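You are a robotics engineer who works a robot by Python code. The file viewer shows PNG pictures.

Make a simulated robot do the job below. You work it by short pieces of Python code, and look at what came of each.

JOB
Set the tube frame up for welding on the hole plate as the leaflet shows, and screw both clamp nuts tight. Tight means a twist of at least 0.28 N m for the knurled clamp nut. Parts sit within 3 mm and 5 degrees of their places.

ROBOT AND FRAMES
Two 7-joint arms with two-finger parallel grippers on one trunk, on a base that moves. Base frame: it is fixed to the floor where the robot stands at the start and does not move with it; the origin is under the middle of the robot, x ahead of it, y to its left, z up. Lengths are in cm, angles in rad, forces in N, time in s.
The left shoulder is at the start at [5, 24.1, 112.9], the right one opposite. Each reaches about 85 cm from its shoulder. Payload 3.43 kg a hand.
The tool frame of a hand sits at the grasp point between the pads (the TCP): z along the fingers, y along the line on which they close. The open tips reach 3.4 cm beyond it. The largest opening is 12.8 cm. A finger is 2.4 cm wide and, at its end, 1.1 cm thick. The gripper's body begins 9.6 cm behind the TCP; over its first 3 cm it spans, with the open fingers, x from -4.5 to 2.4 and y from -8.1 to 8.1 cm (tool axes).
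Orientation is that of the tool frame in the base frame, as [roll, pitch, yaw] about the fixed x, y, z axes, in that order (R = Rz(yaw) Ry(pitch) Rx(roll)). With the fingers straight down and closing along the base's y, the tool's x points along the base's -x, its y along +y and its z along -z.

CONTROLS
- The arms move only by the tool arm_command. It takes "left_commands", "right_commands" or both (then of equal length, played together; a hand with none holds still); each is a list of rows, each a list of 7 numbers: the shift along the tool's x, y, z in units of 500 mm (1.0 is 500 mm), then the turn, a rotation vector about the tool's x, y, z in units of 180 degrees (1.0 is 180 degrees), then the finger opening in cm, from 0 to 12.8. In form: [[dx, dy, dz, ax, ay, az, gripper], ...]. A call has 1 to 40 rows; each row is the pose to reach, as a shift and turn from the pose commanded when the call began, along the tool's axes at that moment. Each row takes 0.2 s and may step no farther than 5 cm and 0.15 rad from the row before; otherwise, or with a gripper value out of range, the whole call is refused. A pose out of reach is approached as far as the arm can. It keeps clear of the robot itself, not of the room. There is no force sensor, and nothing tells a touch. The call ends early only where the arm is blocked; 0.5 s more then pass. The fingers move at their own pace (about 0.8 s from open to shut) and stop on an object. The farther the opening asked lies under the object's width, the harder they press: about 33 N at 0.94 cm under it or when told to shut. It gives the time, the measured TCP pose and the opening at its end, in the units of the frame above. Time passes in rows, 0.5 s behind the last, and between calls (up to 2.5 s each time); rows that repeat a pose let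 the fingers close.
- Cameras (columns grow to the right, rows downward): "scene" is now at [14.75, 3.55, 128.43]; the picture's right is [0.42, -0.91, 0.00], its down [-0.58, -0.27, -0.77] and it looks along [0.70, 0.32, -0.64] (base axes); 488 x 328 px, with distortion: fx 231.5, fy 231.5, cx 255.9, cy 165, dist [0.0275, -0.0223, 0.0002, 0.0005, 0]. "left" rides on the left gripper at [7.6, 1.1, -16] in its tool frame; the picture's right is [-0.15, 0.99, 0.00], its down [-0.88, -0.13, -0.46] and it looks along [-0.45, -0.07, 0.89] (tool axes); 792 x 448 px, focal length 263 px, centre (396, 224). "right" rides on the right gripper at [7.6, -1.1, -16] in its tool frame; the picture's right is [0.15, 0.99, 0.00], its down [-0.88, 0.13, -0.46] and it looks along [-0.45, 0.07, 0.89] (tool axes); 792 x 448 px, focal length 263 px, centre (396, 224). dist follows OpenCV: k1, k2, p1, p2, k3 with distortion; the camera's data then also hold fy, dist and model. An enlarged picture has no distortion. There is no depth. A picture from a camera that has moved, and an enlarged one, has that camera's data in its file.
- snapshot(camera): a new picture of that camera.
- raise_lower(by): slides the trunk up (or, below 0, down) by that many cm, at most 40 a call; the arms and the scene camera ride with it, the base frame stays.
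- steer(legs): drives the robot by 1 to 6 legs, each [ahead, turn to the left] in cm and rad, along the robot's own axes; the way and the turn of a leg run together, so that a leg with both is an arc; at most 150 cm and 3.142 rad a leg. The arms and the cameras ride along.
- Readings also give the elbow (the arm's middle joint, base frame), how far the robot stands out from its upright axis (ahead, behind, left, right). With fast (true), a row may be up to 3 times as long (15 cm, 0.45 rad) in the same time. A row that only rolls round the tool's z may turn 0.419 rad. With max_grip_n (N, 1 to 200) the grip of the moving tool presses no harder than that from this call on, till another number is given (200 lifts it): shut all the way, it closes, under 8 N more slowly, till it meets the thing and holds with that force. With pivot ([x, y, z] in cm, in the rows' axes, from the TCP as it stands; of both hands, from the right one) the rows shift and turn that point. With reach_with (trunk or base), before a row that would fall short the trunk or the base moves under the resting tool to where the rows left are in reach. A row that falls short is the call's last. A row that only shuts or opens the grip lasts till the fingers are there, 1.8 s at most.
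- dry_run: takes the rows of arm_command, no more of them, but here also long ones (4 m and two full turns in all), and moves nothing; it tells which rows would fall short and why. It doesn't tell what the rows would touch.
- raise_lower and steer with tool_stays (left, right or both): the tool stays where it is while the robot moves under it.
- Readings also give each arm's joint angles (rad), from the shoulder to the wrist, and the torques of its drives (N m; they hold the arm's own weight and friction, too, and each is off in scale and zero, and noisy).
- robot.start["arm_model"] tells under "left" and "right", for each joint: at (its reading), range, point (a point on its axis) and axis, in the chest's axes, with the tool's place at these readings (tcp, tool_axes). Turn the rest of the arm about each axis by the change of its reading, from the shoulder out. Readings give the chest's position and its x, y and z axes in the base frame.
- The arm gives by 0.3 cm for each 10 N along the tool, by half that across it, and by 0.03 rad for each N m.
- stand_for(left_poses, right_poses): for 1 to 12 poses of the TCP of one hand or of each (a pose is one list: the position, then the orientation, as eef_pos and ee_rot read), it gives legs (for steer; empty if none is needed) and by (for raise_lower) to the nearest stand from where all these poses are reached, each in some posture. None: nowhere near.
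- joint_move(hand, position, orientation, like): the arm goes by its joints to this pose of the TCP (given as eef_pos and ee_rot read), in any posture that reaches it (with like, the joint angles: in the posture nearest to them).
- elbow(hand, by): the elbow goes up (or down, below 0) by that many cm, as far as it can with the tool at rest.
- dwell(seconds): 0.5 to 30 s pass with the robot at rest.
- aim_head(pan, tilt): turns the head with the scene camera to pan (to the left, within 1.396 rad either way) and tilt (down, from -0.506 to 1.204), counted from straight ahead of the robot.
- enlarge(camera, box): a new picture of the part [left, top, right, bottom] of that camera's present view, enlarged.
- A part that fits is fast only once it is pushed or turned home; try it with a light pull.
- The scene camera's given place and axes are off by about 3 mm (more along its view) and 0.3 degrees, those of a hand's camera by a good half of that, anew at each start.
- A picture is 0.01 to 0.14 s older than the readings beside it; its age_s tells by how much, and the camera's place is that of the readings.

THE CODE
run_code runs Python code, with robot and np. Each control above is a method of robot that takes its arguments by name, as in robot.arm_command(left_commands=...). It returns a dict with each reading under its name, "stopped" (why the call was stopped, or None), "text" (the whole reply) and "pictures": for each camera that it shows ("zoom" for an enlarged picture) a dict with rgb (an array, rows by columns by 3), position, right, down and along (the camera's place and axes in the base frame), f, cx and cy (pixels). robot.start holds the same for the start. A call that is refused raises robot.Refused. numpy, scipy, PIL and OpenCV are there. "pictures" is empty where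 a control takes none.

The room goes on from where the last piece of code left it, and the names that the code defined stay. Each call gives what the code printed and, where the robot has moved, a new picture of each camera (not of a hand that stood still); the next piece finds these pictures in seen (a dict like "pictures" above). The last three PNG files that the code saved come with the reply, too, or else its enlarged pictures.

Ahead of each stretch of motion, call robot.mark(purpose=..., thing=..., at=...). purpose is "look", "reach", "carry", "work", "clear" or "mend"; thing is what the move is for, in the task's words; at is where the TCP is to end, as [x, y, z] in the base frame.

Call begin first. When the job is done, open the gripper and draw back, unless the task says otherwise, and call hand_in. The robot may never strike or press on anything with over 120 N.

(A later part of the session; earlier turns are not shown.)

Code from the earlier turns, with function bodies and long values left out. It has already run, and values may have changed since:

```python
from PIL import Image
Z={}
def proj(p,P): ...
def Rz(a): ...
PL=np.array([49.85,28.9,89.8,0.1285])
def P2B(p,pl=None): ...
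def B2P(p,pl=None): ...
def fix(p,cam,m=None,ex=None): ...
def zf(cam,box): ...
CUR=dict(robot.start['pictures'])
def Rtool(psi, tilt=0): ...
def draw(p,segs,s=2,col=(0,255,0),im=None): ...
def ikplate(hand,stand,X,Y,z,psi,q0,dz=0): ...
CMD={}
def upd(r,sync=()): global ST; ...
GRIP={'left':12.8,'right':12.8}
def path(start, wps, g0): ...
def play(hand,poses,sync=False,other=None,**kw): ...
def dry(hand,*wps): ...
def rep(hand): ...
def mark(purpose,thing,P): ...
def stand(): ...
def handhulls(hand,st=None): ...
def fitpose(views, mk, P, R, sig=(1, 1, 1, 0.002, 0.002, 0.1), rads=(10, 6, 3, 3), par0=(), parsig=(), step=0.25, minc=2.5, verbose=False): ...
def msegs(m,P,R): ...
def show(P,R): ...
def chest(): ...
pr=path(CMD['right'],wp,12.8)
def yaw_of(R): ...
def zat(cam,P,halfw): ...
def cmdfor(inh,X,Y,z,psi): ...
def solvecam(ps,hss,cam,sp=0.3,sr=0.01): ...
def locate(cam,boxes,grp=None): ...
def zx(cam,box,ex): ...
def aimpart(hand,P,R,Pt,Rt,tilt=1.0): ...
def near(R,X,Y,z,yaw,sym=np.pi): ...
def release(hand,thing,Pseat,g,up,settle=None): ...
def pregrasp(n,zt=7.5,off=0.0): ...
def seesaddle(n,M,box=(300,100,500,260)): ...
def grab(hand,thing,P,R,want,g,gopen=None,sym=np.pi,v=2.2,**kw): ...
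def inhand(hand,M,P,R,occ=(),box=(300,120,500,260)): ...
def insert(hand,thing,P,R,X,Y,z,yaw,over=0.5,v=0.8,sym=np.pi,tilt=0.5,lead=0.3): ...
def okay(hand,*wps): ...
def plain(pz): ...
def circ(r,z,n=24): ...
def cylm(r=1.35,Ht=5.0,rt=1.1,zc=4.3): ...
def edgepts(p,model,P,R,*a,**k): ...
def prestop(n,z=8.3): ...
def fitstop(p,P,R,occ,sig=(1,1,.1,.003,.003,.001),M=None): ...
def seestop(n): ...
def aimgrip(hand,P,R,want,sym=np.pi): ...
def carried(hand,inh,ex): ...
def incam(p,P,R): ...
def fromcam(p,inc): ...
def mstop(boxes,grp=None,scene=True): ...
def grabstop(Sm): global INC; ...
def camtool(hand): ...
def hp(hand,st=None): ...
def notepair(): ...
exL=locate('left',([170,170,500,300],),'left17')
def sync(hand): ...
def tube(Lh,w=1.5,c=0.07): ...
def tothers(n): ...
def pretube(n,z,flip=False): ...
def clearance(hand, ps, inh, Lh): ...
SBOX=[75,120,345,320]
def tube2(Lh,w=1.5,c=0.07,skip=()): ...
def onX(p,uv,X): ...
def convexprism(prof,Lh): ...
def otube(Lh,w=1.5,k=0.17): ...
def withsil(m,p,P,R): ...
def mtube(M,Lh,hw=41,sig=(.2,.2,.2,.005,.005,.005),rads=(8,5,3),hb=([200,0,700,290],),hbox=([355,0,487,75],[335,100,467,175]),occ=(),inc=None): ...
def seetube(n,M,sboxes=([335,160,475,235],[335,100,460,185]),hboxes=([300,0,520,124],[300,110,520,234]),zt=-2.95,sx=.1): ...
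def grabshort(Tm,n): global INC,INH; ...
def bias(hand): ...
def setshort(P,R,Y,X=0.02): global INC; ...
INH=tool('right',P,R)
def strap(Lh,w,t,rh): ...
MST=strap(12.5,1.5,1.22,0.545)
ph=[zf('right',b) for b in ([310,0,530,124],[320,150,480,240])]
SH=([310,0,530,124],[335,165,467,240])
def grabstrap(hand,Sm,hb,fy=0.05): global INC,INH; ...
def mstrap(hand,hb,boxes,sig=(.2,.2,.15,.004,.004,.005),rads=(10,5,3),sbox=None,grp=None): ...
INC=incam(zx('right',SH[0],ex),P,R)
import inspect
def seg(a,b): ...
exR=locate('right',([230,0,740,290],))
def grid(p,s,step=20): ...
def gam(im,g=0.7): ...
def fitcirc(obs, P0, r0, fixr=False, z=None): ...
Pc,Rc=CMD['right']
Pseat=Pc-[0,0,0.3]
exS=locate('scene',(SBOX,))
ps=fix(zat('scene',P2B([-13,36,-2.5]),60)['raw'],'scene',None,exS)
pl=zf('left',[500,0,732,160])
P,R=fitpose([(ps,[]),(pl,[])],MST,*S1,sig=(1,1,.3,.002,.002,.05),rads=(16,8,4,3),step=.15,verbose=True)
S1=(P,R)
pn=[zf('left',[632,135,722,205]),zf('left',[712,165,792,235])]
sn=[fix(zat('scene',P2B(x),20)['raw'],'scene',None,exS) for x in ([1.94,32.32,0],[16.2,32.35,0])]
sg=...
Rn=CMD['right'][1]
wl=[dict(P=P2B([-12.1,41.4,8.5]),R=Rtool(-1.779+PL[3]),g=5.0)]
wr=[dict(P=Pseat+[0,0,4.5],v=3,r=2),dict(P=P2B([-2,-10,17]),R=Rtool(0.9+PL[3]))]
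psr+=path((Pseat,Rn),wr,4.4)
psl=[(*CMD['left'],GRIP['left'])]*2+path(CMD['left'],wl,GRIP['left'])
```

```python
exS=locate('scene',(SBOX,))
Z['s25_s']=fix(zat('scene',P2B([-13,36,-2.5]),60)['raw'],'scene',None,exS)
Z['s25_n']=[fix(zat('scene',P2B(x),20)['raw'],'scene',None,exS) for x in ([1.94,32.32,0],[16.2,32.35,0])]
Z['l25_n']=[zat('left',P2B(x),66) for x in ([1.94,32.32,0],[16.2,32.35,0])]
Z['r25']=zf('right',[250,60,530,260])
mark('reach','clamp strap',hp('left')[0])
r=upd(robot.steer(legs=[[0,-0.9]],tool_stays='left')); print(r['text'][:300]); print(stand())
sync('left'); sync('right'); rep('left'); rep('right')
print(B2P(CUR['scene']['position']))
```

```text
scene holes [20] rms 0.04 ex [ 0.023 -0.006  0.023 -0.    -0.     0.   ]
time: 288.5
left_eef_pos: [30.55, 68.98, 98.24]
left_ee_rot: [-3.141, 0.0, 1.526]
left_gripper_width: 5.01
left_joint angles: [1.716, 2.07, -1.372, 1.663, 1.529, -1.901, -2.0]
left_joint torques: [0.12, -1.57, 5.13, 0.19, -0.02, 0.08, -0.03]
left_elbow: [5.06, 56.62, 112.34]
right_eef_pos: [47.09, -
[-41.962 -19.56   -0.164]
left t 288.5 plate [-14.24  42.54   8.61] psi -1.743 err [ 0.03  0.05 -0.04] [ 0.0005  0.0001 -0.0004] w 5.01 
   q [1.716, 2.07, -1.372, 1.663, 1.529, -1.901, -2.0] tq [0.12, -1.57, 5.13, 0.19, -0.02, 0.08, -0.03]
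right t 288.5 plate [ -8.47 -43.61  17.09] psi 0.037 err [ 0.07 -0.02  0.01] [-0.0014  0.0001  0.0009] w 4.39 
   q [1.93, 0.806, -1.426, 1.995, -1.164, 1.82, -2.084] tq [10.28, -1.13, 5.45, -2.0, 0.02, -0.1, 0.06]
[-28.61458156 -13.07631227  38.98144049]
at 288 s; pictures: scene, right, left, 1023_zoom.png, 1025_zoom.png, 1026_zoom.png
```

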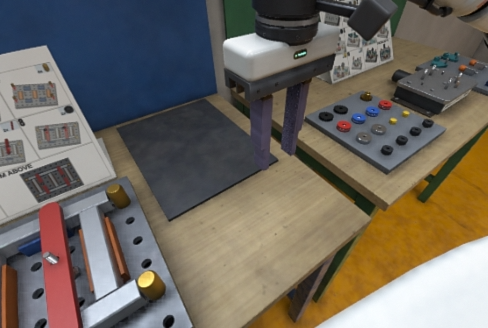

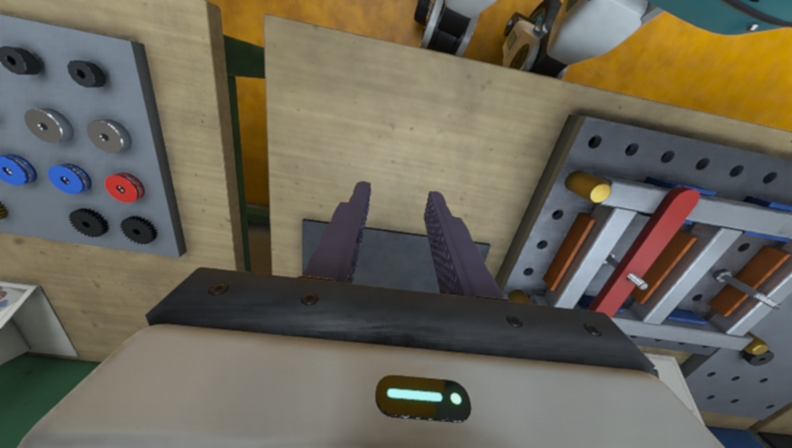

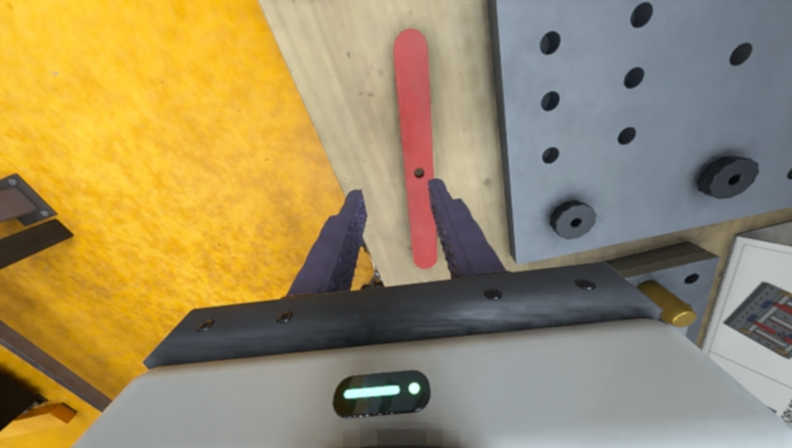

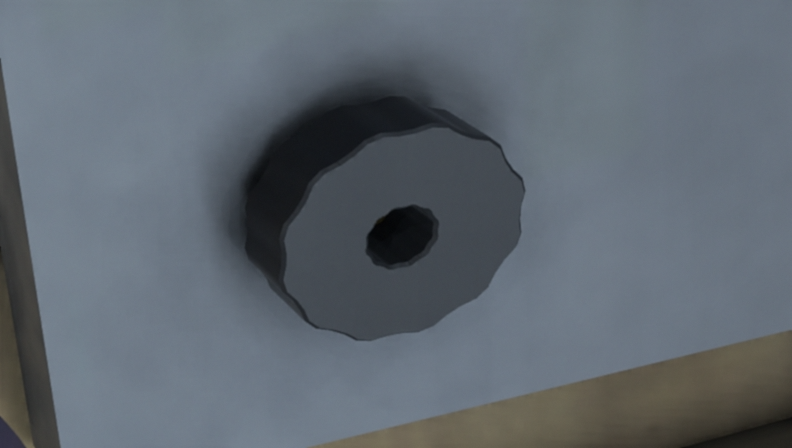

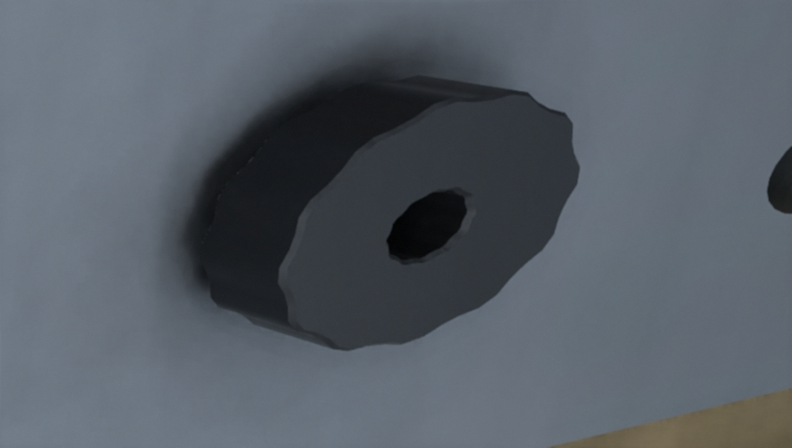

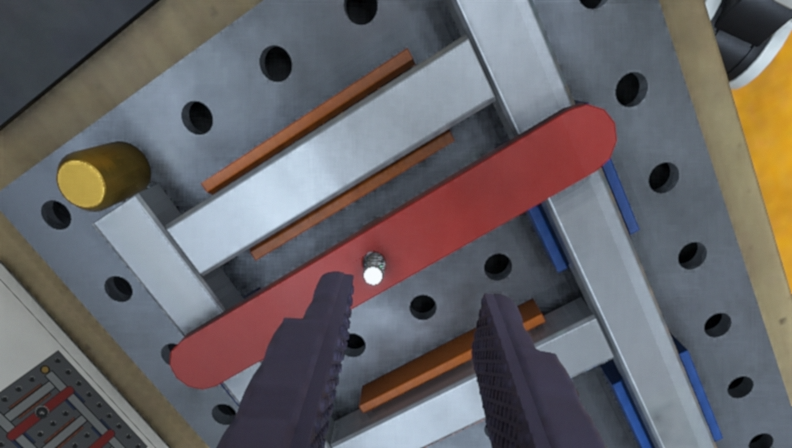

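```python
mark('look','clamp strap',hp('left')[0])
r=upd(robot.aim_head(pan=0.8,tilt=0.78)); p=robot.snapshot(camera='scene')['pictures']['scene']; CUR['scene']=p
print(B2P(p['position']),proj(p,[P2B([x,y,0]) for x in (-17,17) for y in (-22,22)]).round(0))
pl=[zf('left',[300,15,530,145]),zf('left',[300,145,530,275])]
P,R=fitpose([(q,handhulls('left')) for q in pl]+[(Z['s25_s'],[])],MST,*S1,sig=(1,1,.1,.002,.002,.05),rads=(16,8,4,3),step=.15,verbose=True); print(show(P,R))
P,R=fitpose([(q,handhulls('left')) for q in pl],MST,P,R,sig=(1,1,.3,.002,.002,.05),rads=(8,4,3),step=.15,verbose=True); print(show(P,R))
Image.fromarray(np.hstack([draw(q,msegs(MST,P,R),1) for q in pl])).save('a.png')
```

```text
[-28.4082335  -15.88498108  38.91144049] [[343. 342.]
 [145. 190.]
 [402. 185.]
 [244. 118.]]
  n [188, 253, 491] med 0.22 x [ 0.016  0.013 -0.167 -0.    -0.002 -0.001] sd [0.003 0.009 0.016 0.001 0.002 0.   ]
[-11.988  41.604  -3.741] yaw 1.3618 up [-0.0036  0.0002]
  n [187, 252] med 0.16 x [-0.002 -0.008  0.089 -0.001 -0.001  0.   ] sd [0.003 0.007 0.023 0.002 0.002 0.   ]
[-11.99   41.597  -3.652] yaw 1.3622 up [-0.0041  0.0011]
at 290 s; pictures: scene, a.png
```

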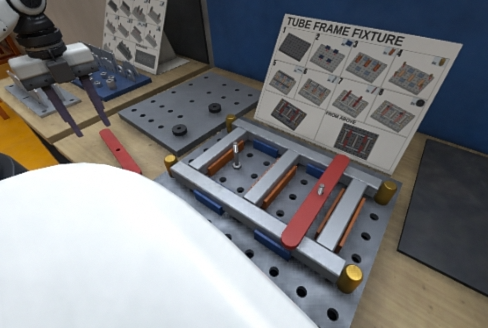

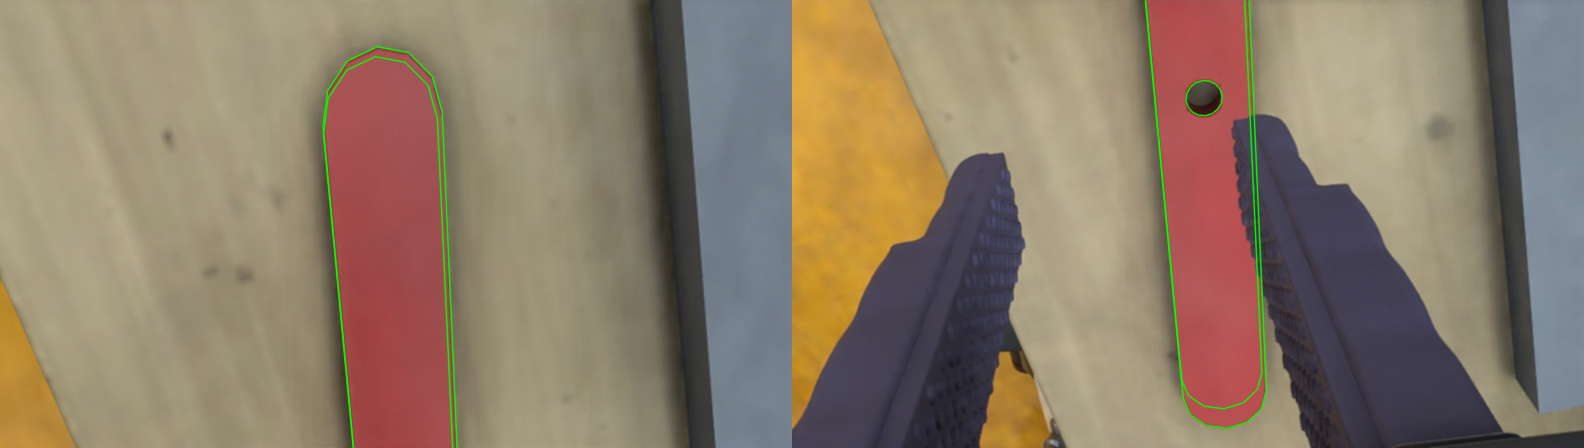

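```python
SBOX=[195,130,405,328]
exS=locate('scene',(SBOX,))
Sm=(np.r_[P[:2],P2B([0,0,-3.58])[2]],Rz(yaw_of(R)))
SHL=([262,0,482,124],[325,165,457,240])
grabstrap('left',Sm,SHL,fy=0.08)
```

```text
scene holes [15] rms 0.07 ex [-0.017  0.07  -0.026  0.001  0.001 -0.   ]
left t 293.0 plate [-12.26  41.55  -0.19] psi -1.785 err [-0.16 -0.05 -0.15] [ 0.0017  0.001  -0.0063] w 3.0 
   q [1.546, 2.066, -1.58, 1.696, 1.578, -1.539, -1.988] tq [0.85, 1.5, 5.0, 0.09, -0.16, -0.29, -0.01]
  n [125, 67] med 0.08 x [-0.075 -0.01  -0.082 -0.001 -0.    -0.002] sd [0.004 0.007 0.016 0.002 0.002 0.   ]
[-12.239  41.635  -3.662] yaw 1.3603 up [0.0001 0.0007] [0.08 0.01 3.47]
at 293 s; pictures: scene, left, b.png
```

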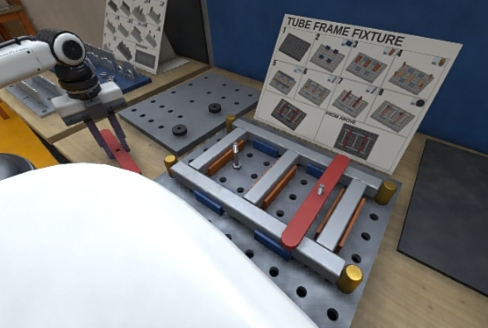

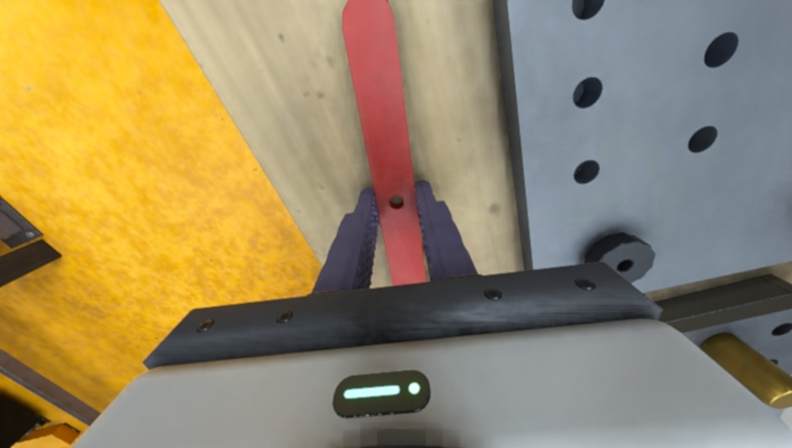

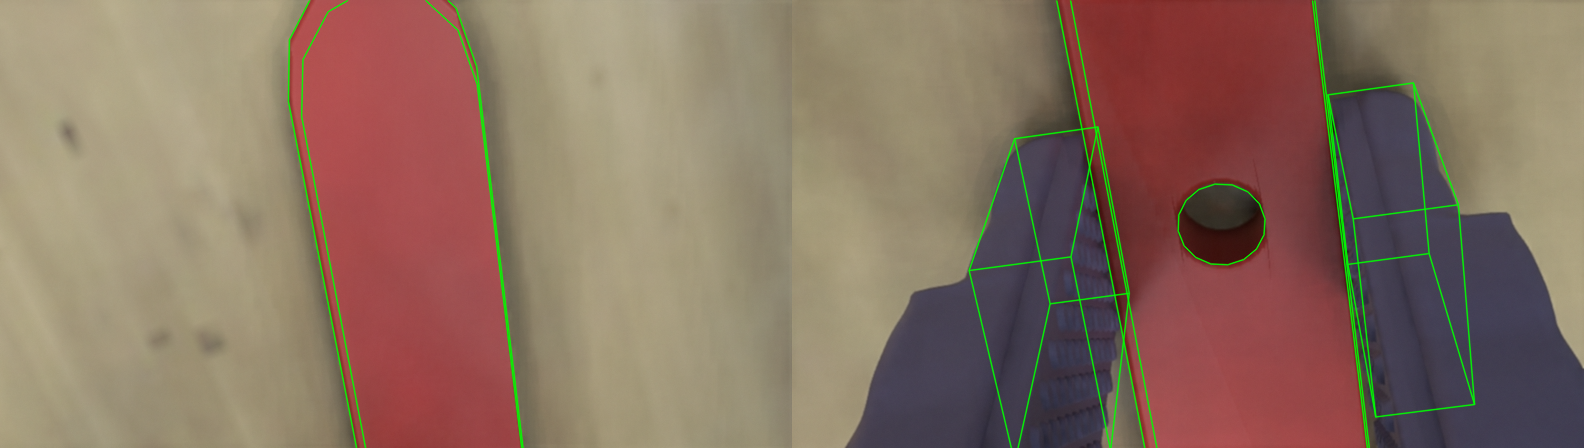

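```python
Pt,Rt=cmdfor(INH,0.0,10.0,7.9,0.0); Pc,Rc=CMD['left']
wps=[dict(P=Pc+[0,0,13.5],R=Rtool(-1.6+PL[3]),r=7),dict(P=Pt+[0,0,2.2],R=Rt,r=2),dict(P=Pt,v=1.5)]
ps=path(CMD['left'],wps,1.6); print(len(ps),clearance('left',ps[:-3],INH,12.5)); okay('left',*wps)
print(np.array([B2P(x[0]) for x in ps]).round(1)[:9])
mark('carry','clamp strap',Pt); play('left',ps)
LB=([230,0,740,290],)
```

```text
19 [3.  5.3 9. ]
[[-12.1  41.6   1. ]
 [-12.1  41.6   3.5]
 [-12.1  41.6   7.3]
 [-11.7  40.5  11.1]
 [-11.   38.8  12.7]
 [-10.3  36.9  13.3]
 [ -9.4  34.5  13.5]
 [ -8.4  32.   13.5]
 [ -7.4  29.4  13.5]]
left t 297.2 plate [ 0.07 10.03 11.43] psi -0.003 err [-0.01  0.03  0.05] [ 0.0011 -0.001  -0.003 ] w 3.0 
   q [1.391, 1.302, -0.993, 2.042, 1.716, -1.951, 0.916] tq [11.48, 2.2, 6.56, -1.02, 0.09, -0.05, -0.03]
at 297 s; pictures: scene, left
```

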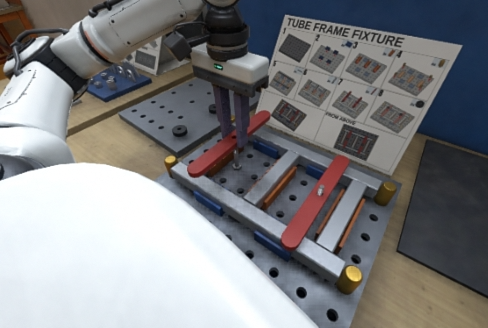

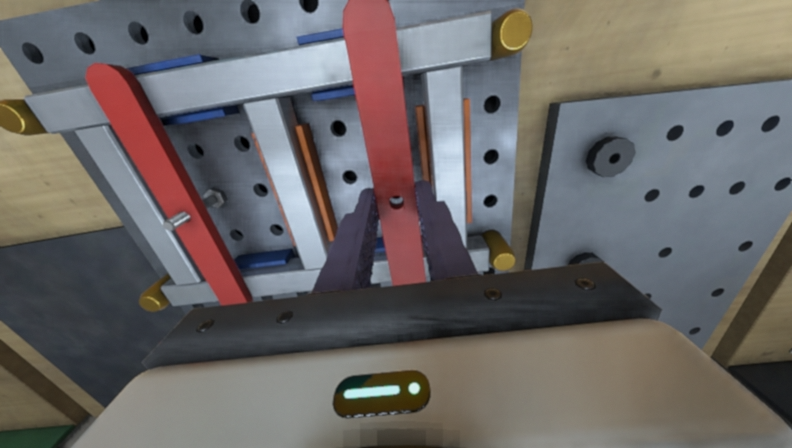

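```python
LB=([20,0,530,290],); RB=([500,100,792,330],)
def mstrap2(sig=(.2,.2,.15,.004,.004,.005),rads=(10,5,3)):
    global exS,exL,exR,ph,ps,pr
    exS=locate('scene',(SBOX,)); exL=locate('left',LB); exR=locate('right',RB); oc=handhulls('left')
    ph=[zx('left',list(b),exL) for b in SHL]; P,R=fromcam(ph[0],INC); print(' carried',show(P,R))
    ps=[fix(zat('scene',P+R@np.array([x,0,0.6]),41)['raw'],'scene',None,exS) for x in (4,-7)]
    pr=[zx('right',[660,235,792,325],exR)]
    P,R=fitpose([(p,oc) for p in ph+ps+pr],MST,P,R,sig=sig,rads=rads,step=.1,verbose=True); print(' fit',show(P,R))
    st=[(P2B(np.array([0,10,0])+u),P2B(np.array([0,10,0])+v)) for u,v in circ(.4,7.1)]
    dr=lambda p,s:draw(p,st,s,(0,255,255),draw(p,msegs(MST,P,R),s))
    Image.fromarray(np.vstack([np.hstack([dr(p,1.6)[:520,:780] for p in ps]),np.hstack([dr(p,1)[:448,6:786] for p in (pr[0],ph[1])])])).save('a.png')
    return P,R
try: P,R=mstrap2()
except Exception as e: print(repr(e),pr[0]['rgb'].shape)
```

```text
scene holes [14] rms 0.03 ex [ 0.015  0.046 -0.022  0.     0.     0.   ]
left holes [14] rms 0.05 ex [ 0.011 -0.041  0.022  0.002  0.001 -0.001]
right holes [11] rms 0.04 ex [ 0.084 -0.054 -0.014 -0.     0.002  0.001]
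 carried [-0.059 10.081  7.903] yaw -3.1395 up [-0.0015 -0.0033]
  n [126, 69, 447, 310, 0] med 0.22 x [ 0.021 -0.007 -0.105  0.    -0.    -0.002] sd [0.005 0.004 0.004 0.002 0.001 0.   ]
 fit [-0.039 10.072  7.797] yaw -3.1416 up [-0.0017 -0.0034]
at 297 s; pictures: a.png
```

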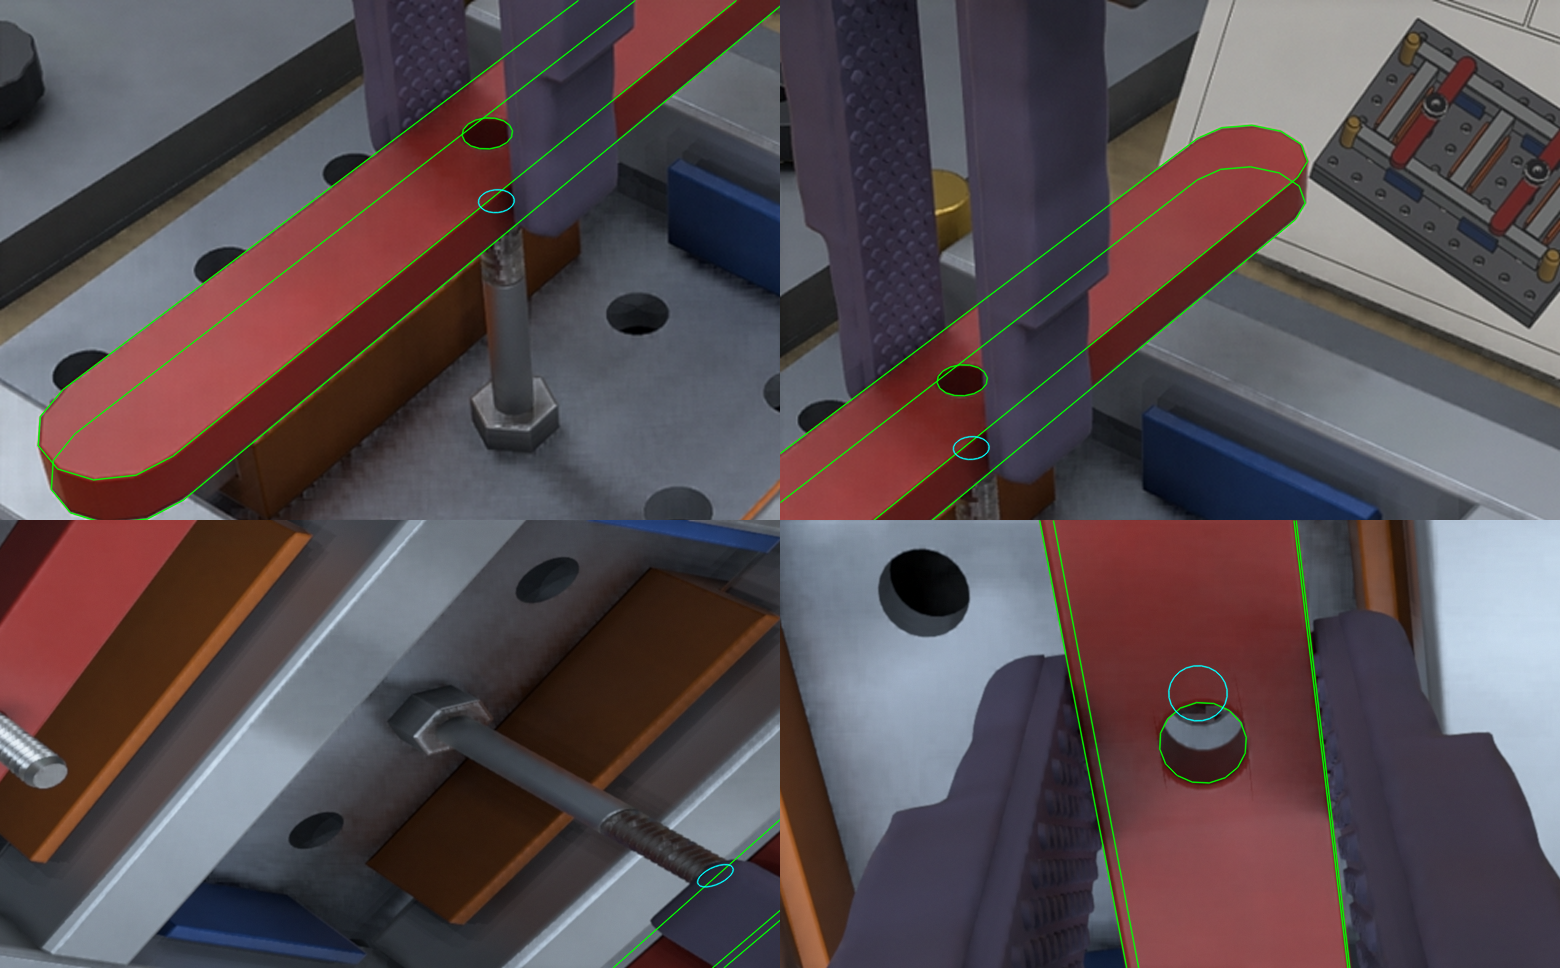

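```python
Pn=insert('left','clamp strap',P,R,0,10,5.25,0,over=0,tilt=0,v=0.9)
P,R=mstrap2()
c=zx('left',[360,185,430,225],exL); a=fix(zat('scene',P2B([0,10,6.6]),14)['raw'],'scene',None,exS)
Image.fromarray(gam(draw(c,[],2))).save('b.png'); Image.fromarray(gam(draw(a,[],3))).save('c.png')
```

```text
left t 298.4 plate [0.11 9.98 8.81] psi -0.003 err [-0.01  0.06 -0.01] [ 0.0027  0.0007 -0.0029] w 3.0 
   q [1.33, 1.326, -1.019, 2.07, 1.672, -1.878, 0.906] tq [11.68, 2.36, 6.65, -0.67, 0.12, -0.11, 0.03]
scene holes [14] rms 0.03 ex [ 0.001  0.046 -0.015  0.     0.    -0.   ]
left holes [12] rms 0.06 ex [ 0.058 -0.071  0.029 -0.001 -0.    -0.001]
right holes [11] rms 0.03 ex [ 0.094 -0.043 -0.022  0.     0.002  0.001]
 carried [ 0.011 10.054  5.289] yaw -3.1403 up [-0.0023 -0.0033]
  n [126, 64, 461, 318, 62] med 0.27 x [ 0.016 -0.019 -0.099 -0.007 -0.001 -0.002] sd [0.006 0.004 0.004 0.002 0.001 0.   ]
 fit [ 0.024 10.033  5.19 ] yaw 3.1404 up [-0.0026  0.0037]
at 298 s; pictures: scene, left, a.png, b.png, c.png
```

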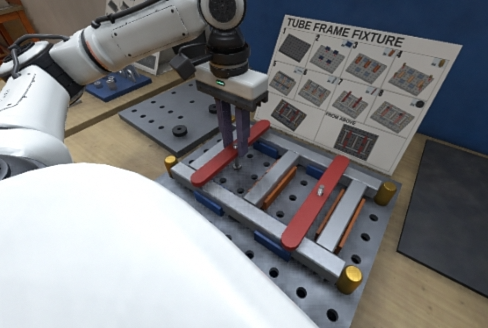

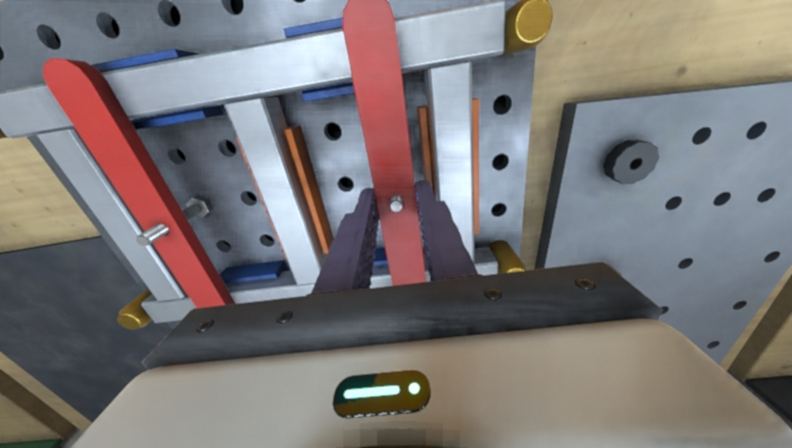

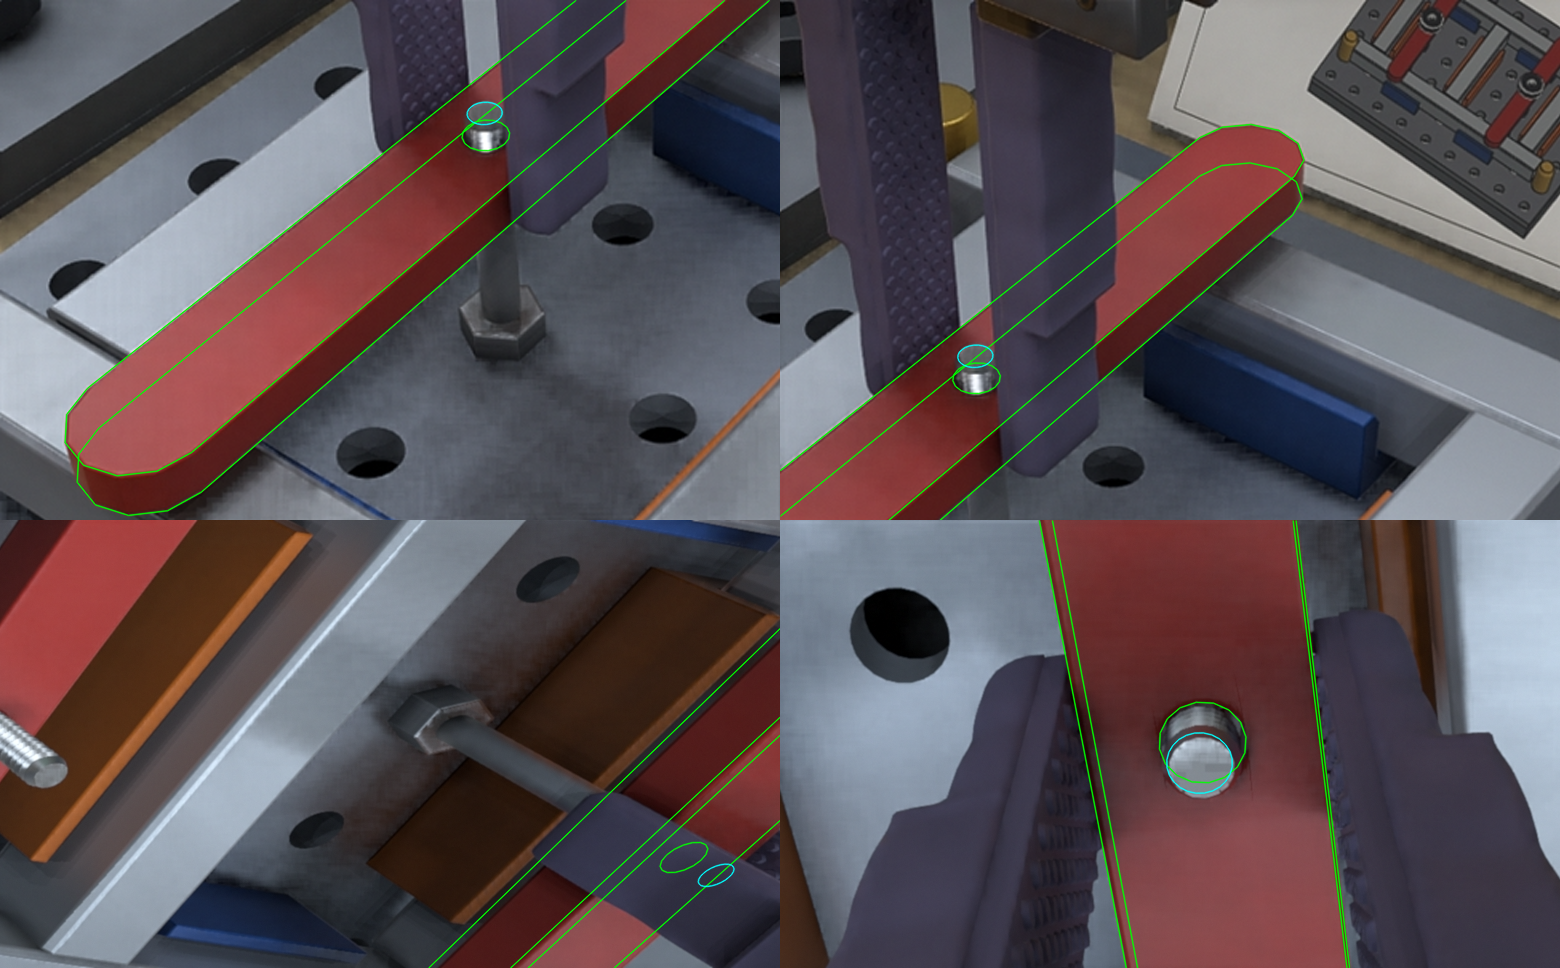

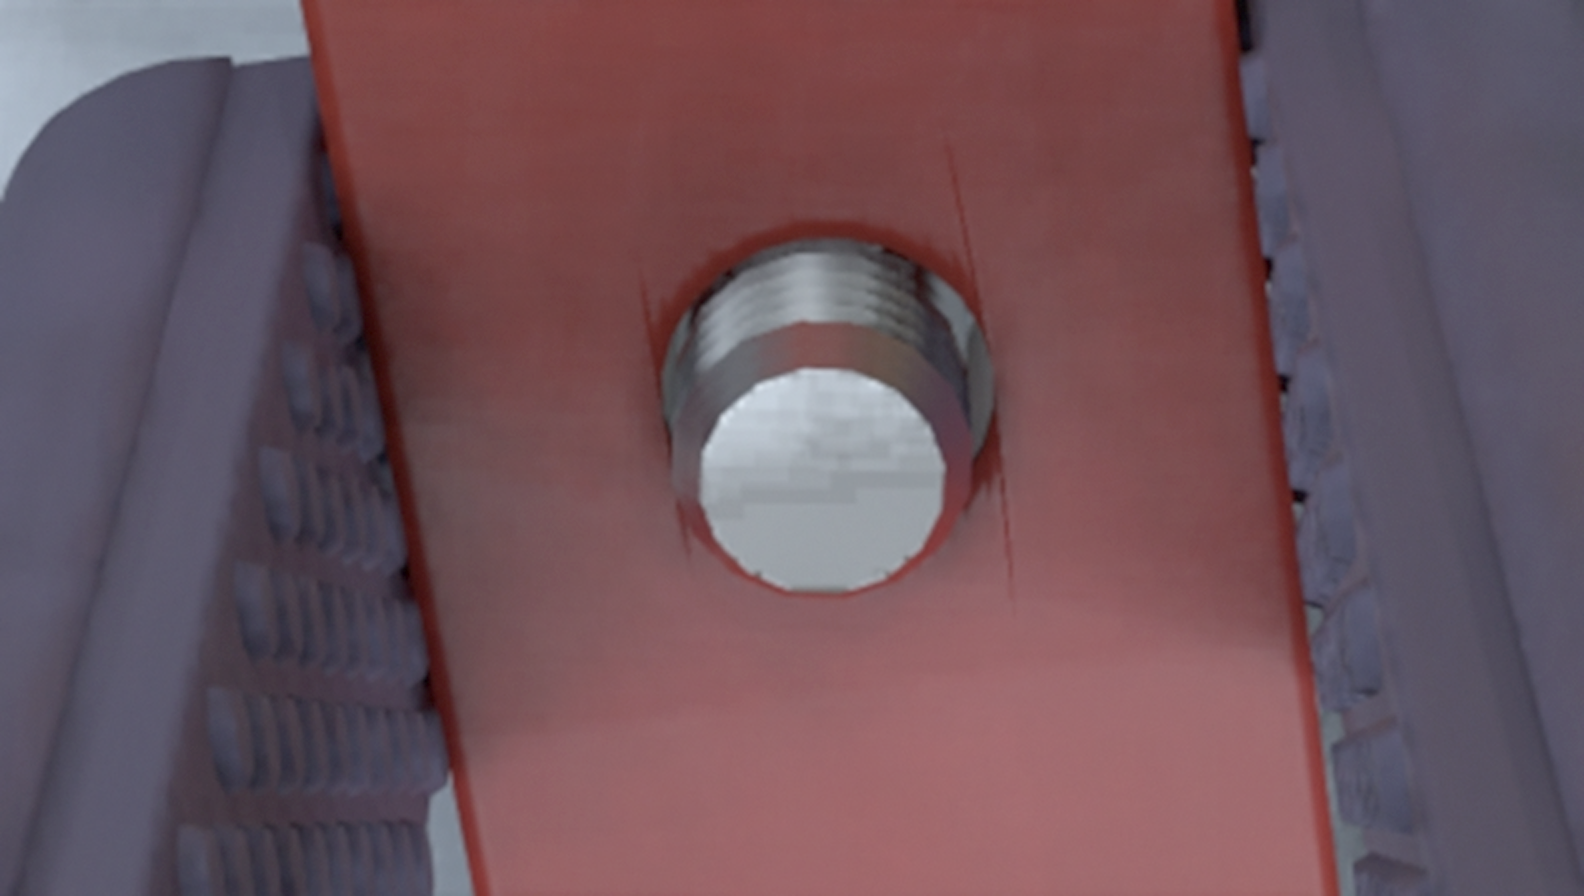

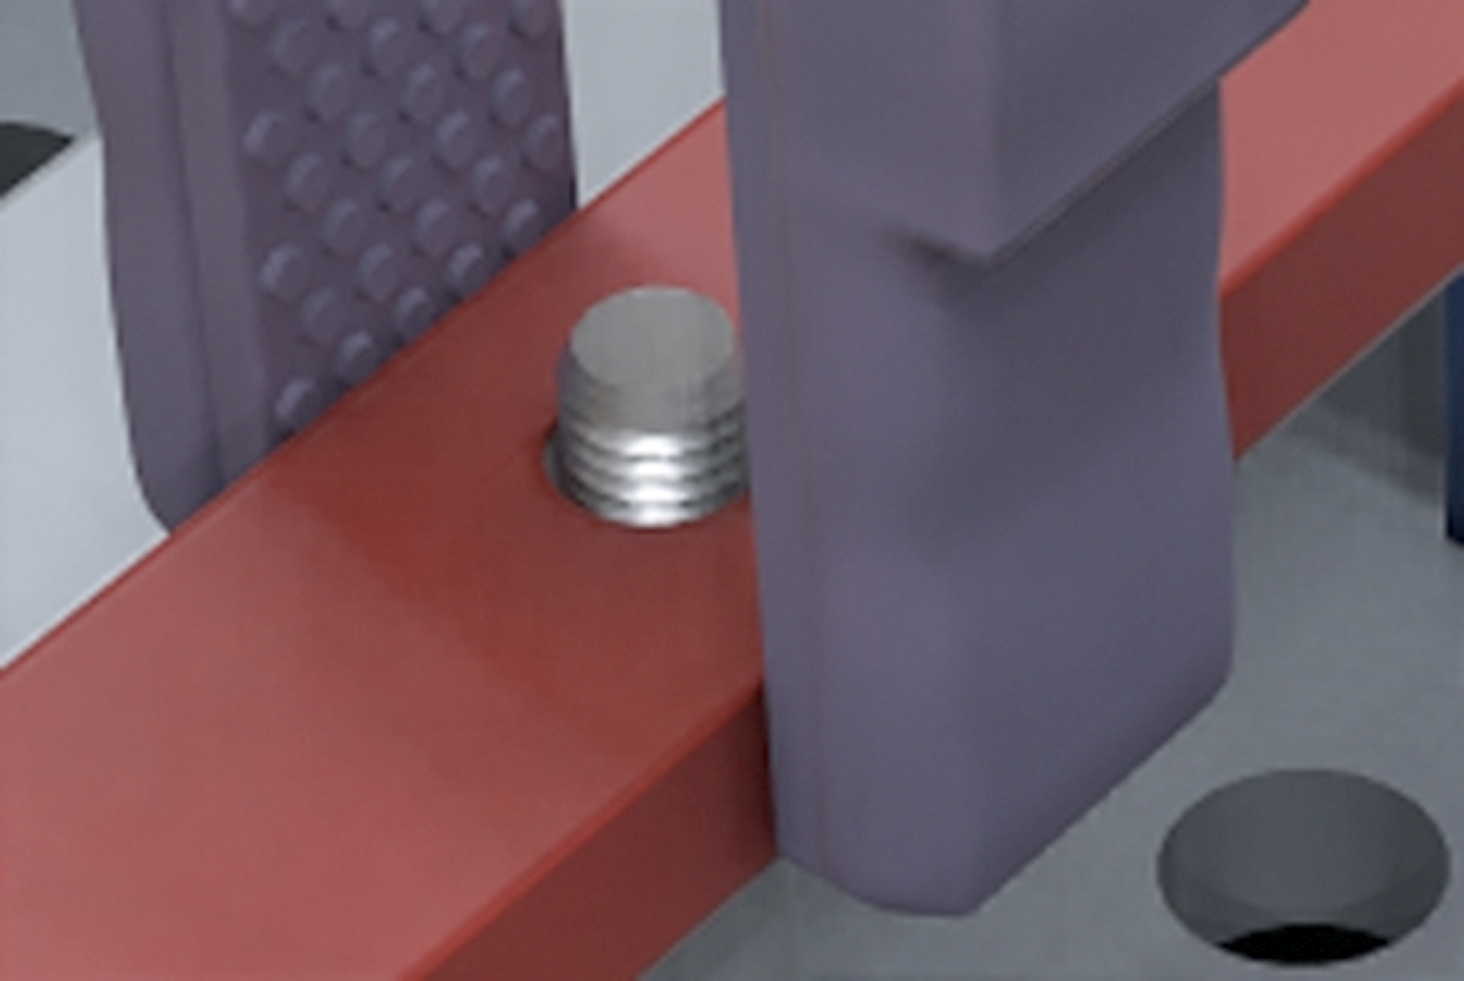

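```python
tipo=[(c,2,[(701,478),(946,482),(823,368),(823,594)]),(a,3,[(570,343),(657,286),(657,397),(735,322)])]
holeo=[(c,2,[(663,390),(993,385),(828,239),(975,462),(700,292),(950,283)]),(a,3,[(545,460),(655,527),(558,425),(748,497),(570,500)])]
t=fitcirc(tipo,[0,10,7.1],.4,True); ho=fitcirc(holeo,[0,10,6.4],.555,True); print(t,ho); off=(ho[0]-t[0])[:2]; print(off)
off=np.clip(off,-.06,.06)
Pc,Rc=CMD['left']; d=P2B([-off[0],-off[1],0])-P2B([0,0,0]); Pseat=Pc+d-[0,0,1.4]; mark('work','clamp strap',Pseat)
play('left',[(Pc+d-[0,0,0.25],Rc,1.6),(Pc+d-[0,0,0.5],Rc,1.6),(Pc+d-[0,0,0.8],Rc,1.6)])
ez=hp('left')[0][2]-CMD['left'][0][2]
if ez<0.15: play('left',[(Pseat+[0,0,0.15],Rc,1.6),(Pseat-[0,0,0.2],Rc,1.6)])
P,R=mstrap2()
```

```text
(array([ 0.09558262, 10.02883267,  7.01532447,  0.4       ]), np.float64(0.027712482236237956)) (array([ 0.07794026, 10.04959774,  6.30347905,  0.555     ]), np.float64(0.010226092609628923))
[-0.01764237  0.02076508]
left t 299.1 plate [0.17 9.9  8.42] psi -0.002 err [ 0.03 -0.    0.4 ] [ 0.0017 -0.003  -0.0017] w 3.0 
   q [1.319, 1.328, -1.021, 2.072, 1.663, -1.868, 0.904] tq [7.92, 1.84, 3.29, -0.52, -0.04, 0.09, 0.07]
scene holes [14] rms 0.03 ex [ 0.027  0.05   0.     0.     0.    -0.   ]
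left holes [12] rms 0.07 ex [ 0.054 -0.054 -0.057 -0.002 -0.001 -0.   ]
right holes [11] rms 0.04 ex [ 0.078 -0.031 -0.013  0.     0.002  0.001]
 carried [0.065 9.958 4.988] yaw -3.1400 up [-0.0069 -0.0024]
  n [127, 61, 448, 315, 149] med 0.27 x [ 0.022 -0.02  -0.115 -0.007 -0.002 -0.002] sd [0.006 0.004 0.004 0.002 0.001 0.   ]
 fit [0.084 9.935 4.873] yaw 3.1407 up [-0.0076  0.0049]
at 299 s; pictures: scene, left, a.png
```

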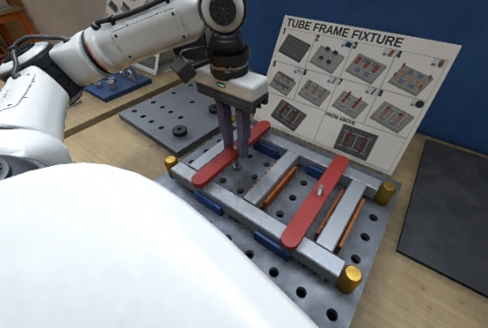

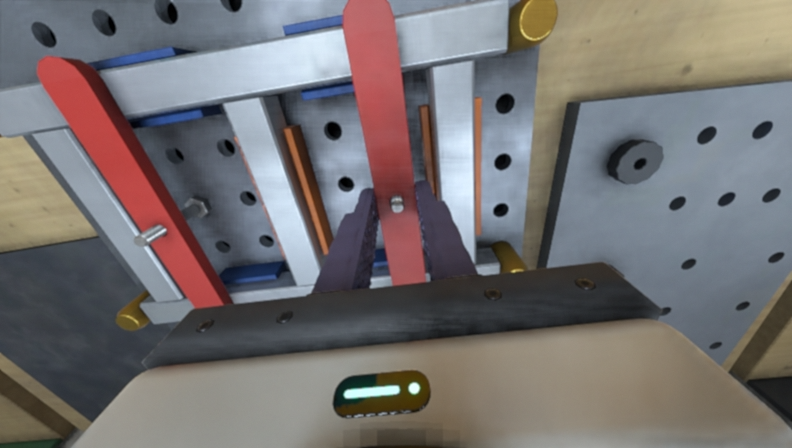

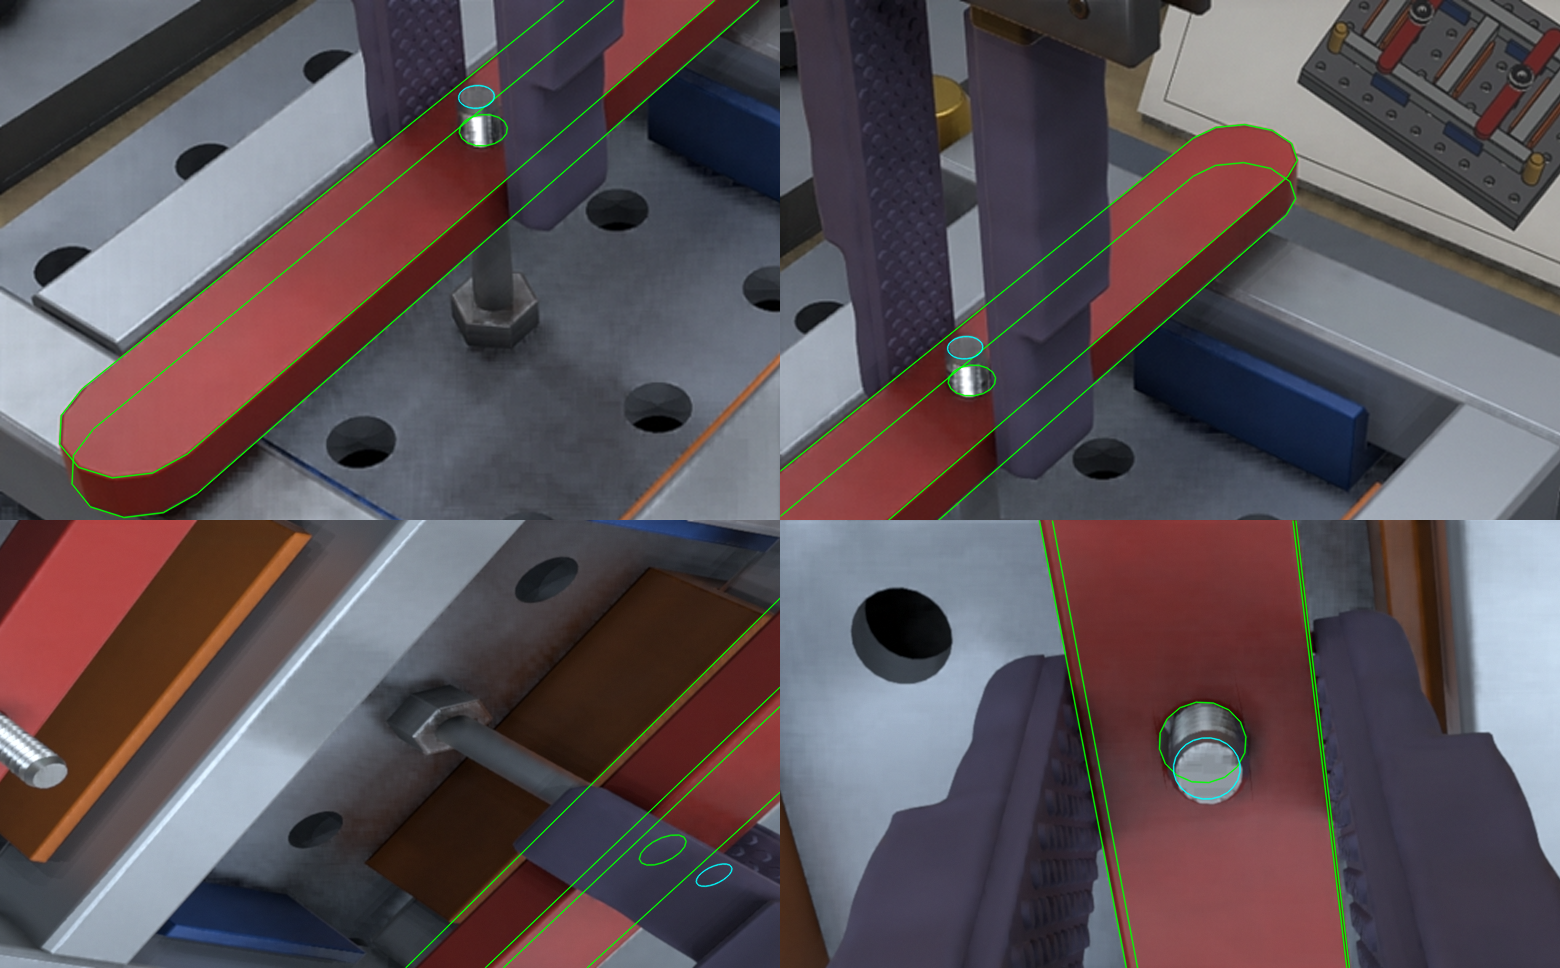

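```python
Pc,Rc=CMD['left']; d=P2B([-0.045,0.08,0])-P2B([0,0,0]); Pseat=Pc+d-[0,0,0.6]; mark('work','clamp strap',Pseat)
play('left',[(Pc+d*.5+[0,0,0.2],Rc,1.6),(Pc+d+[0,0,0.2],Rc,1.6),(Pc+d+[0,0,0.1],Rc,1.6),(Pc+d-[0,0,0.15],Rc,1.6)])
ez=hp('left')[0][2]-CMD['left'][0][2]
if ez<0.2: play('left',[(Pseat+[0,0,0.05],Rc,1.6),(Pseat-[0,0,0.25],Rc,1.6)])
P,R=mstrap2()
```

```text
left t 300.1 plate [0.05 9.97 8.47] psi -0.003 err [-0.04 -0.01  0.59] [ 0.0014 -0.0055 -0.0028] w 3.0 
   q [1.318, 1.332, -1.019, 2.073, 1.662, -1.864, 0.902] tq [5.3, 3.12, 1.96, 0.06, -0.03, -0.4, 0.03]
scene holes [14] rms 0.03 ex [ 0.008  0.052 -0.002  0.     0.    -0.   ]
left holes [12] rms 0.06 ex [-0.016  0.058  0.043 -0.     0.    -0.001]
right holes [11] rms 0.04 ex [ 0.111  0.066  0.182 -0.     0.001  0.   ]
 carried [0.064 9.961 4.987] yaw -3.1400 up [-0.0077 -0.0025]
  n [127, 57, 451, 320, 148] med 0.28 x [ 0.024 -0.021 -0.117 -0.007 -0.001 -0.002] sd [0.006 0.004 0.004 0.002 0.001 0.   ]
 fit [0.085 9.937 4.87 ] yaw 3.1407 up [-0.0081  0.0048]
at 300 s; pictures: scene, a.png
```

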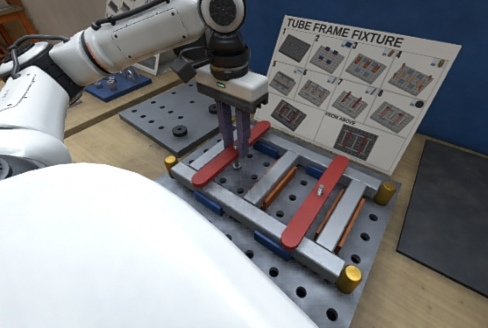

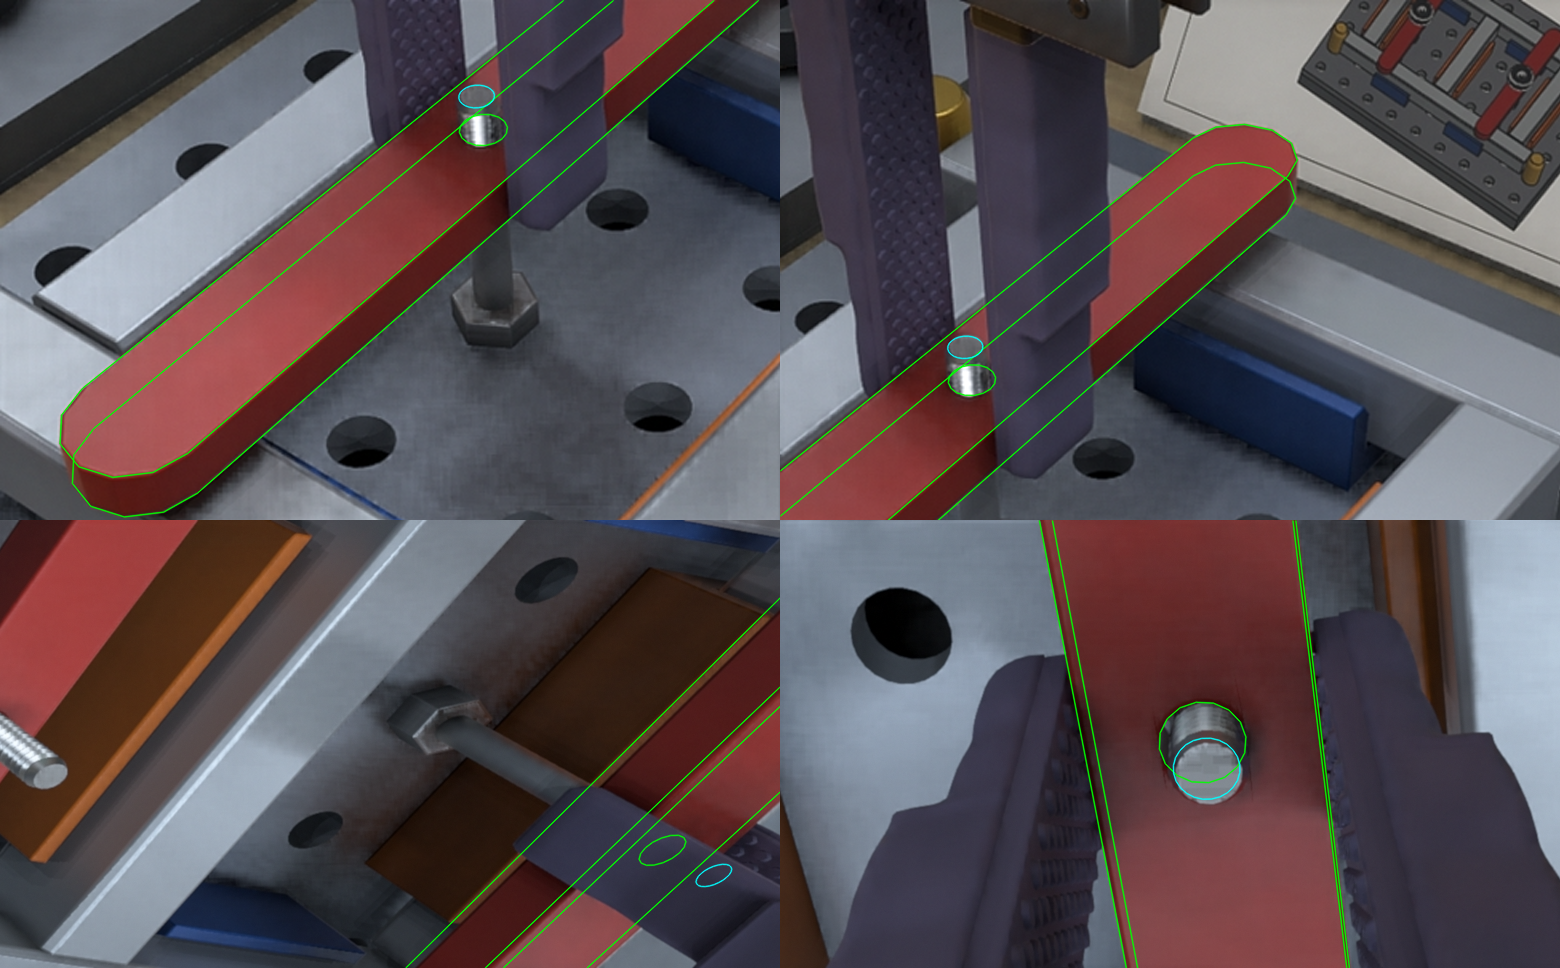

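```python
Pc,Rc=CMD['left']; d=P2B([-0.025,0.045,0])-P2B([0,0,0]); Pseat=Pc+d-[0,0,0.45]; mark('mend','clamp strap',Pseat)
play('left',[(Pc+d*.5+[0,0,0.4],Rc,1.6),(Pc+d+[0,0,0.52],Rc,1.6),(Pc+d+[0,0,0.42],Rc,1.6),(Pc+d+[0,0,0.1],Rc,1.6)])
ez=hp('left')[0][2]-CMD['left'][0][2]
if ez<0.22: mark('work','clamp strap',Pseat); play('left',[(Pseat+[0,0,0.05],Rc,1.6),(Pseat-[0,0,0.25],Rc,1.6)])
P,R=mstrap2()
```

```text
left t 301.2 plate [ 0.21 10.11  8.06] psi -0.002 err [0.14 0.09 0.08] [-0.0019  0.0024 -0.0019] w 3.0 
   q [1.309, 1.335, -1.025, 2.073, 1.662, -1.855, 0.897] tq [10.52, 3.47, 6.25, -1.08, -0.36, -0.48, -0.03]
left t 301.8 plate [ 0.07 10.13  7.44] psi -0.002 err [0.   0.11 0.26] [-0.0004 -0.     -0.0018] w 3.0 
   q [1.295, 1.34, -1.03, 2.079, 1.649, -1.84, 0.895] tq [7.74, 2.86, 4.24, -0.46, 0.01, 0.18, 0.01]
scene holes [12] rms 0.03 ex [ 0.021  0.042  0.02  -0.     0.    -0.   ]
left holes [11] rms 0.07 ex [-0.069 -0.005 -0.022  0.     0.001  0.   ]
right holes [11] rms 0.05 ex [0.016 0.056 0.086 0.001 0.001 0.001]
 carried [-0.033 10.085  3.984] yaw -3.1398 up [-0.0021 -0.0017]
  n [125, 76, 452, 316, 188] med 0.4 x [ 0.034 -0.091  0.014 -0.005 -0.01  -0.011] sd [0.006 0.005 0.004 0.002 0.001 0.   ]
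 fit [-0.011  9.99   3.998] yaw 3.1329 up [-0.0111  0.0042]
at 302 s; pictures: scene, left, a.png
```

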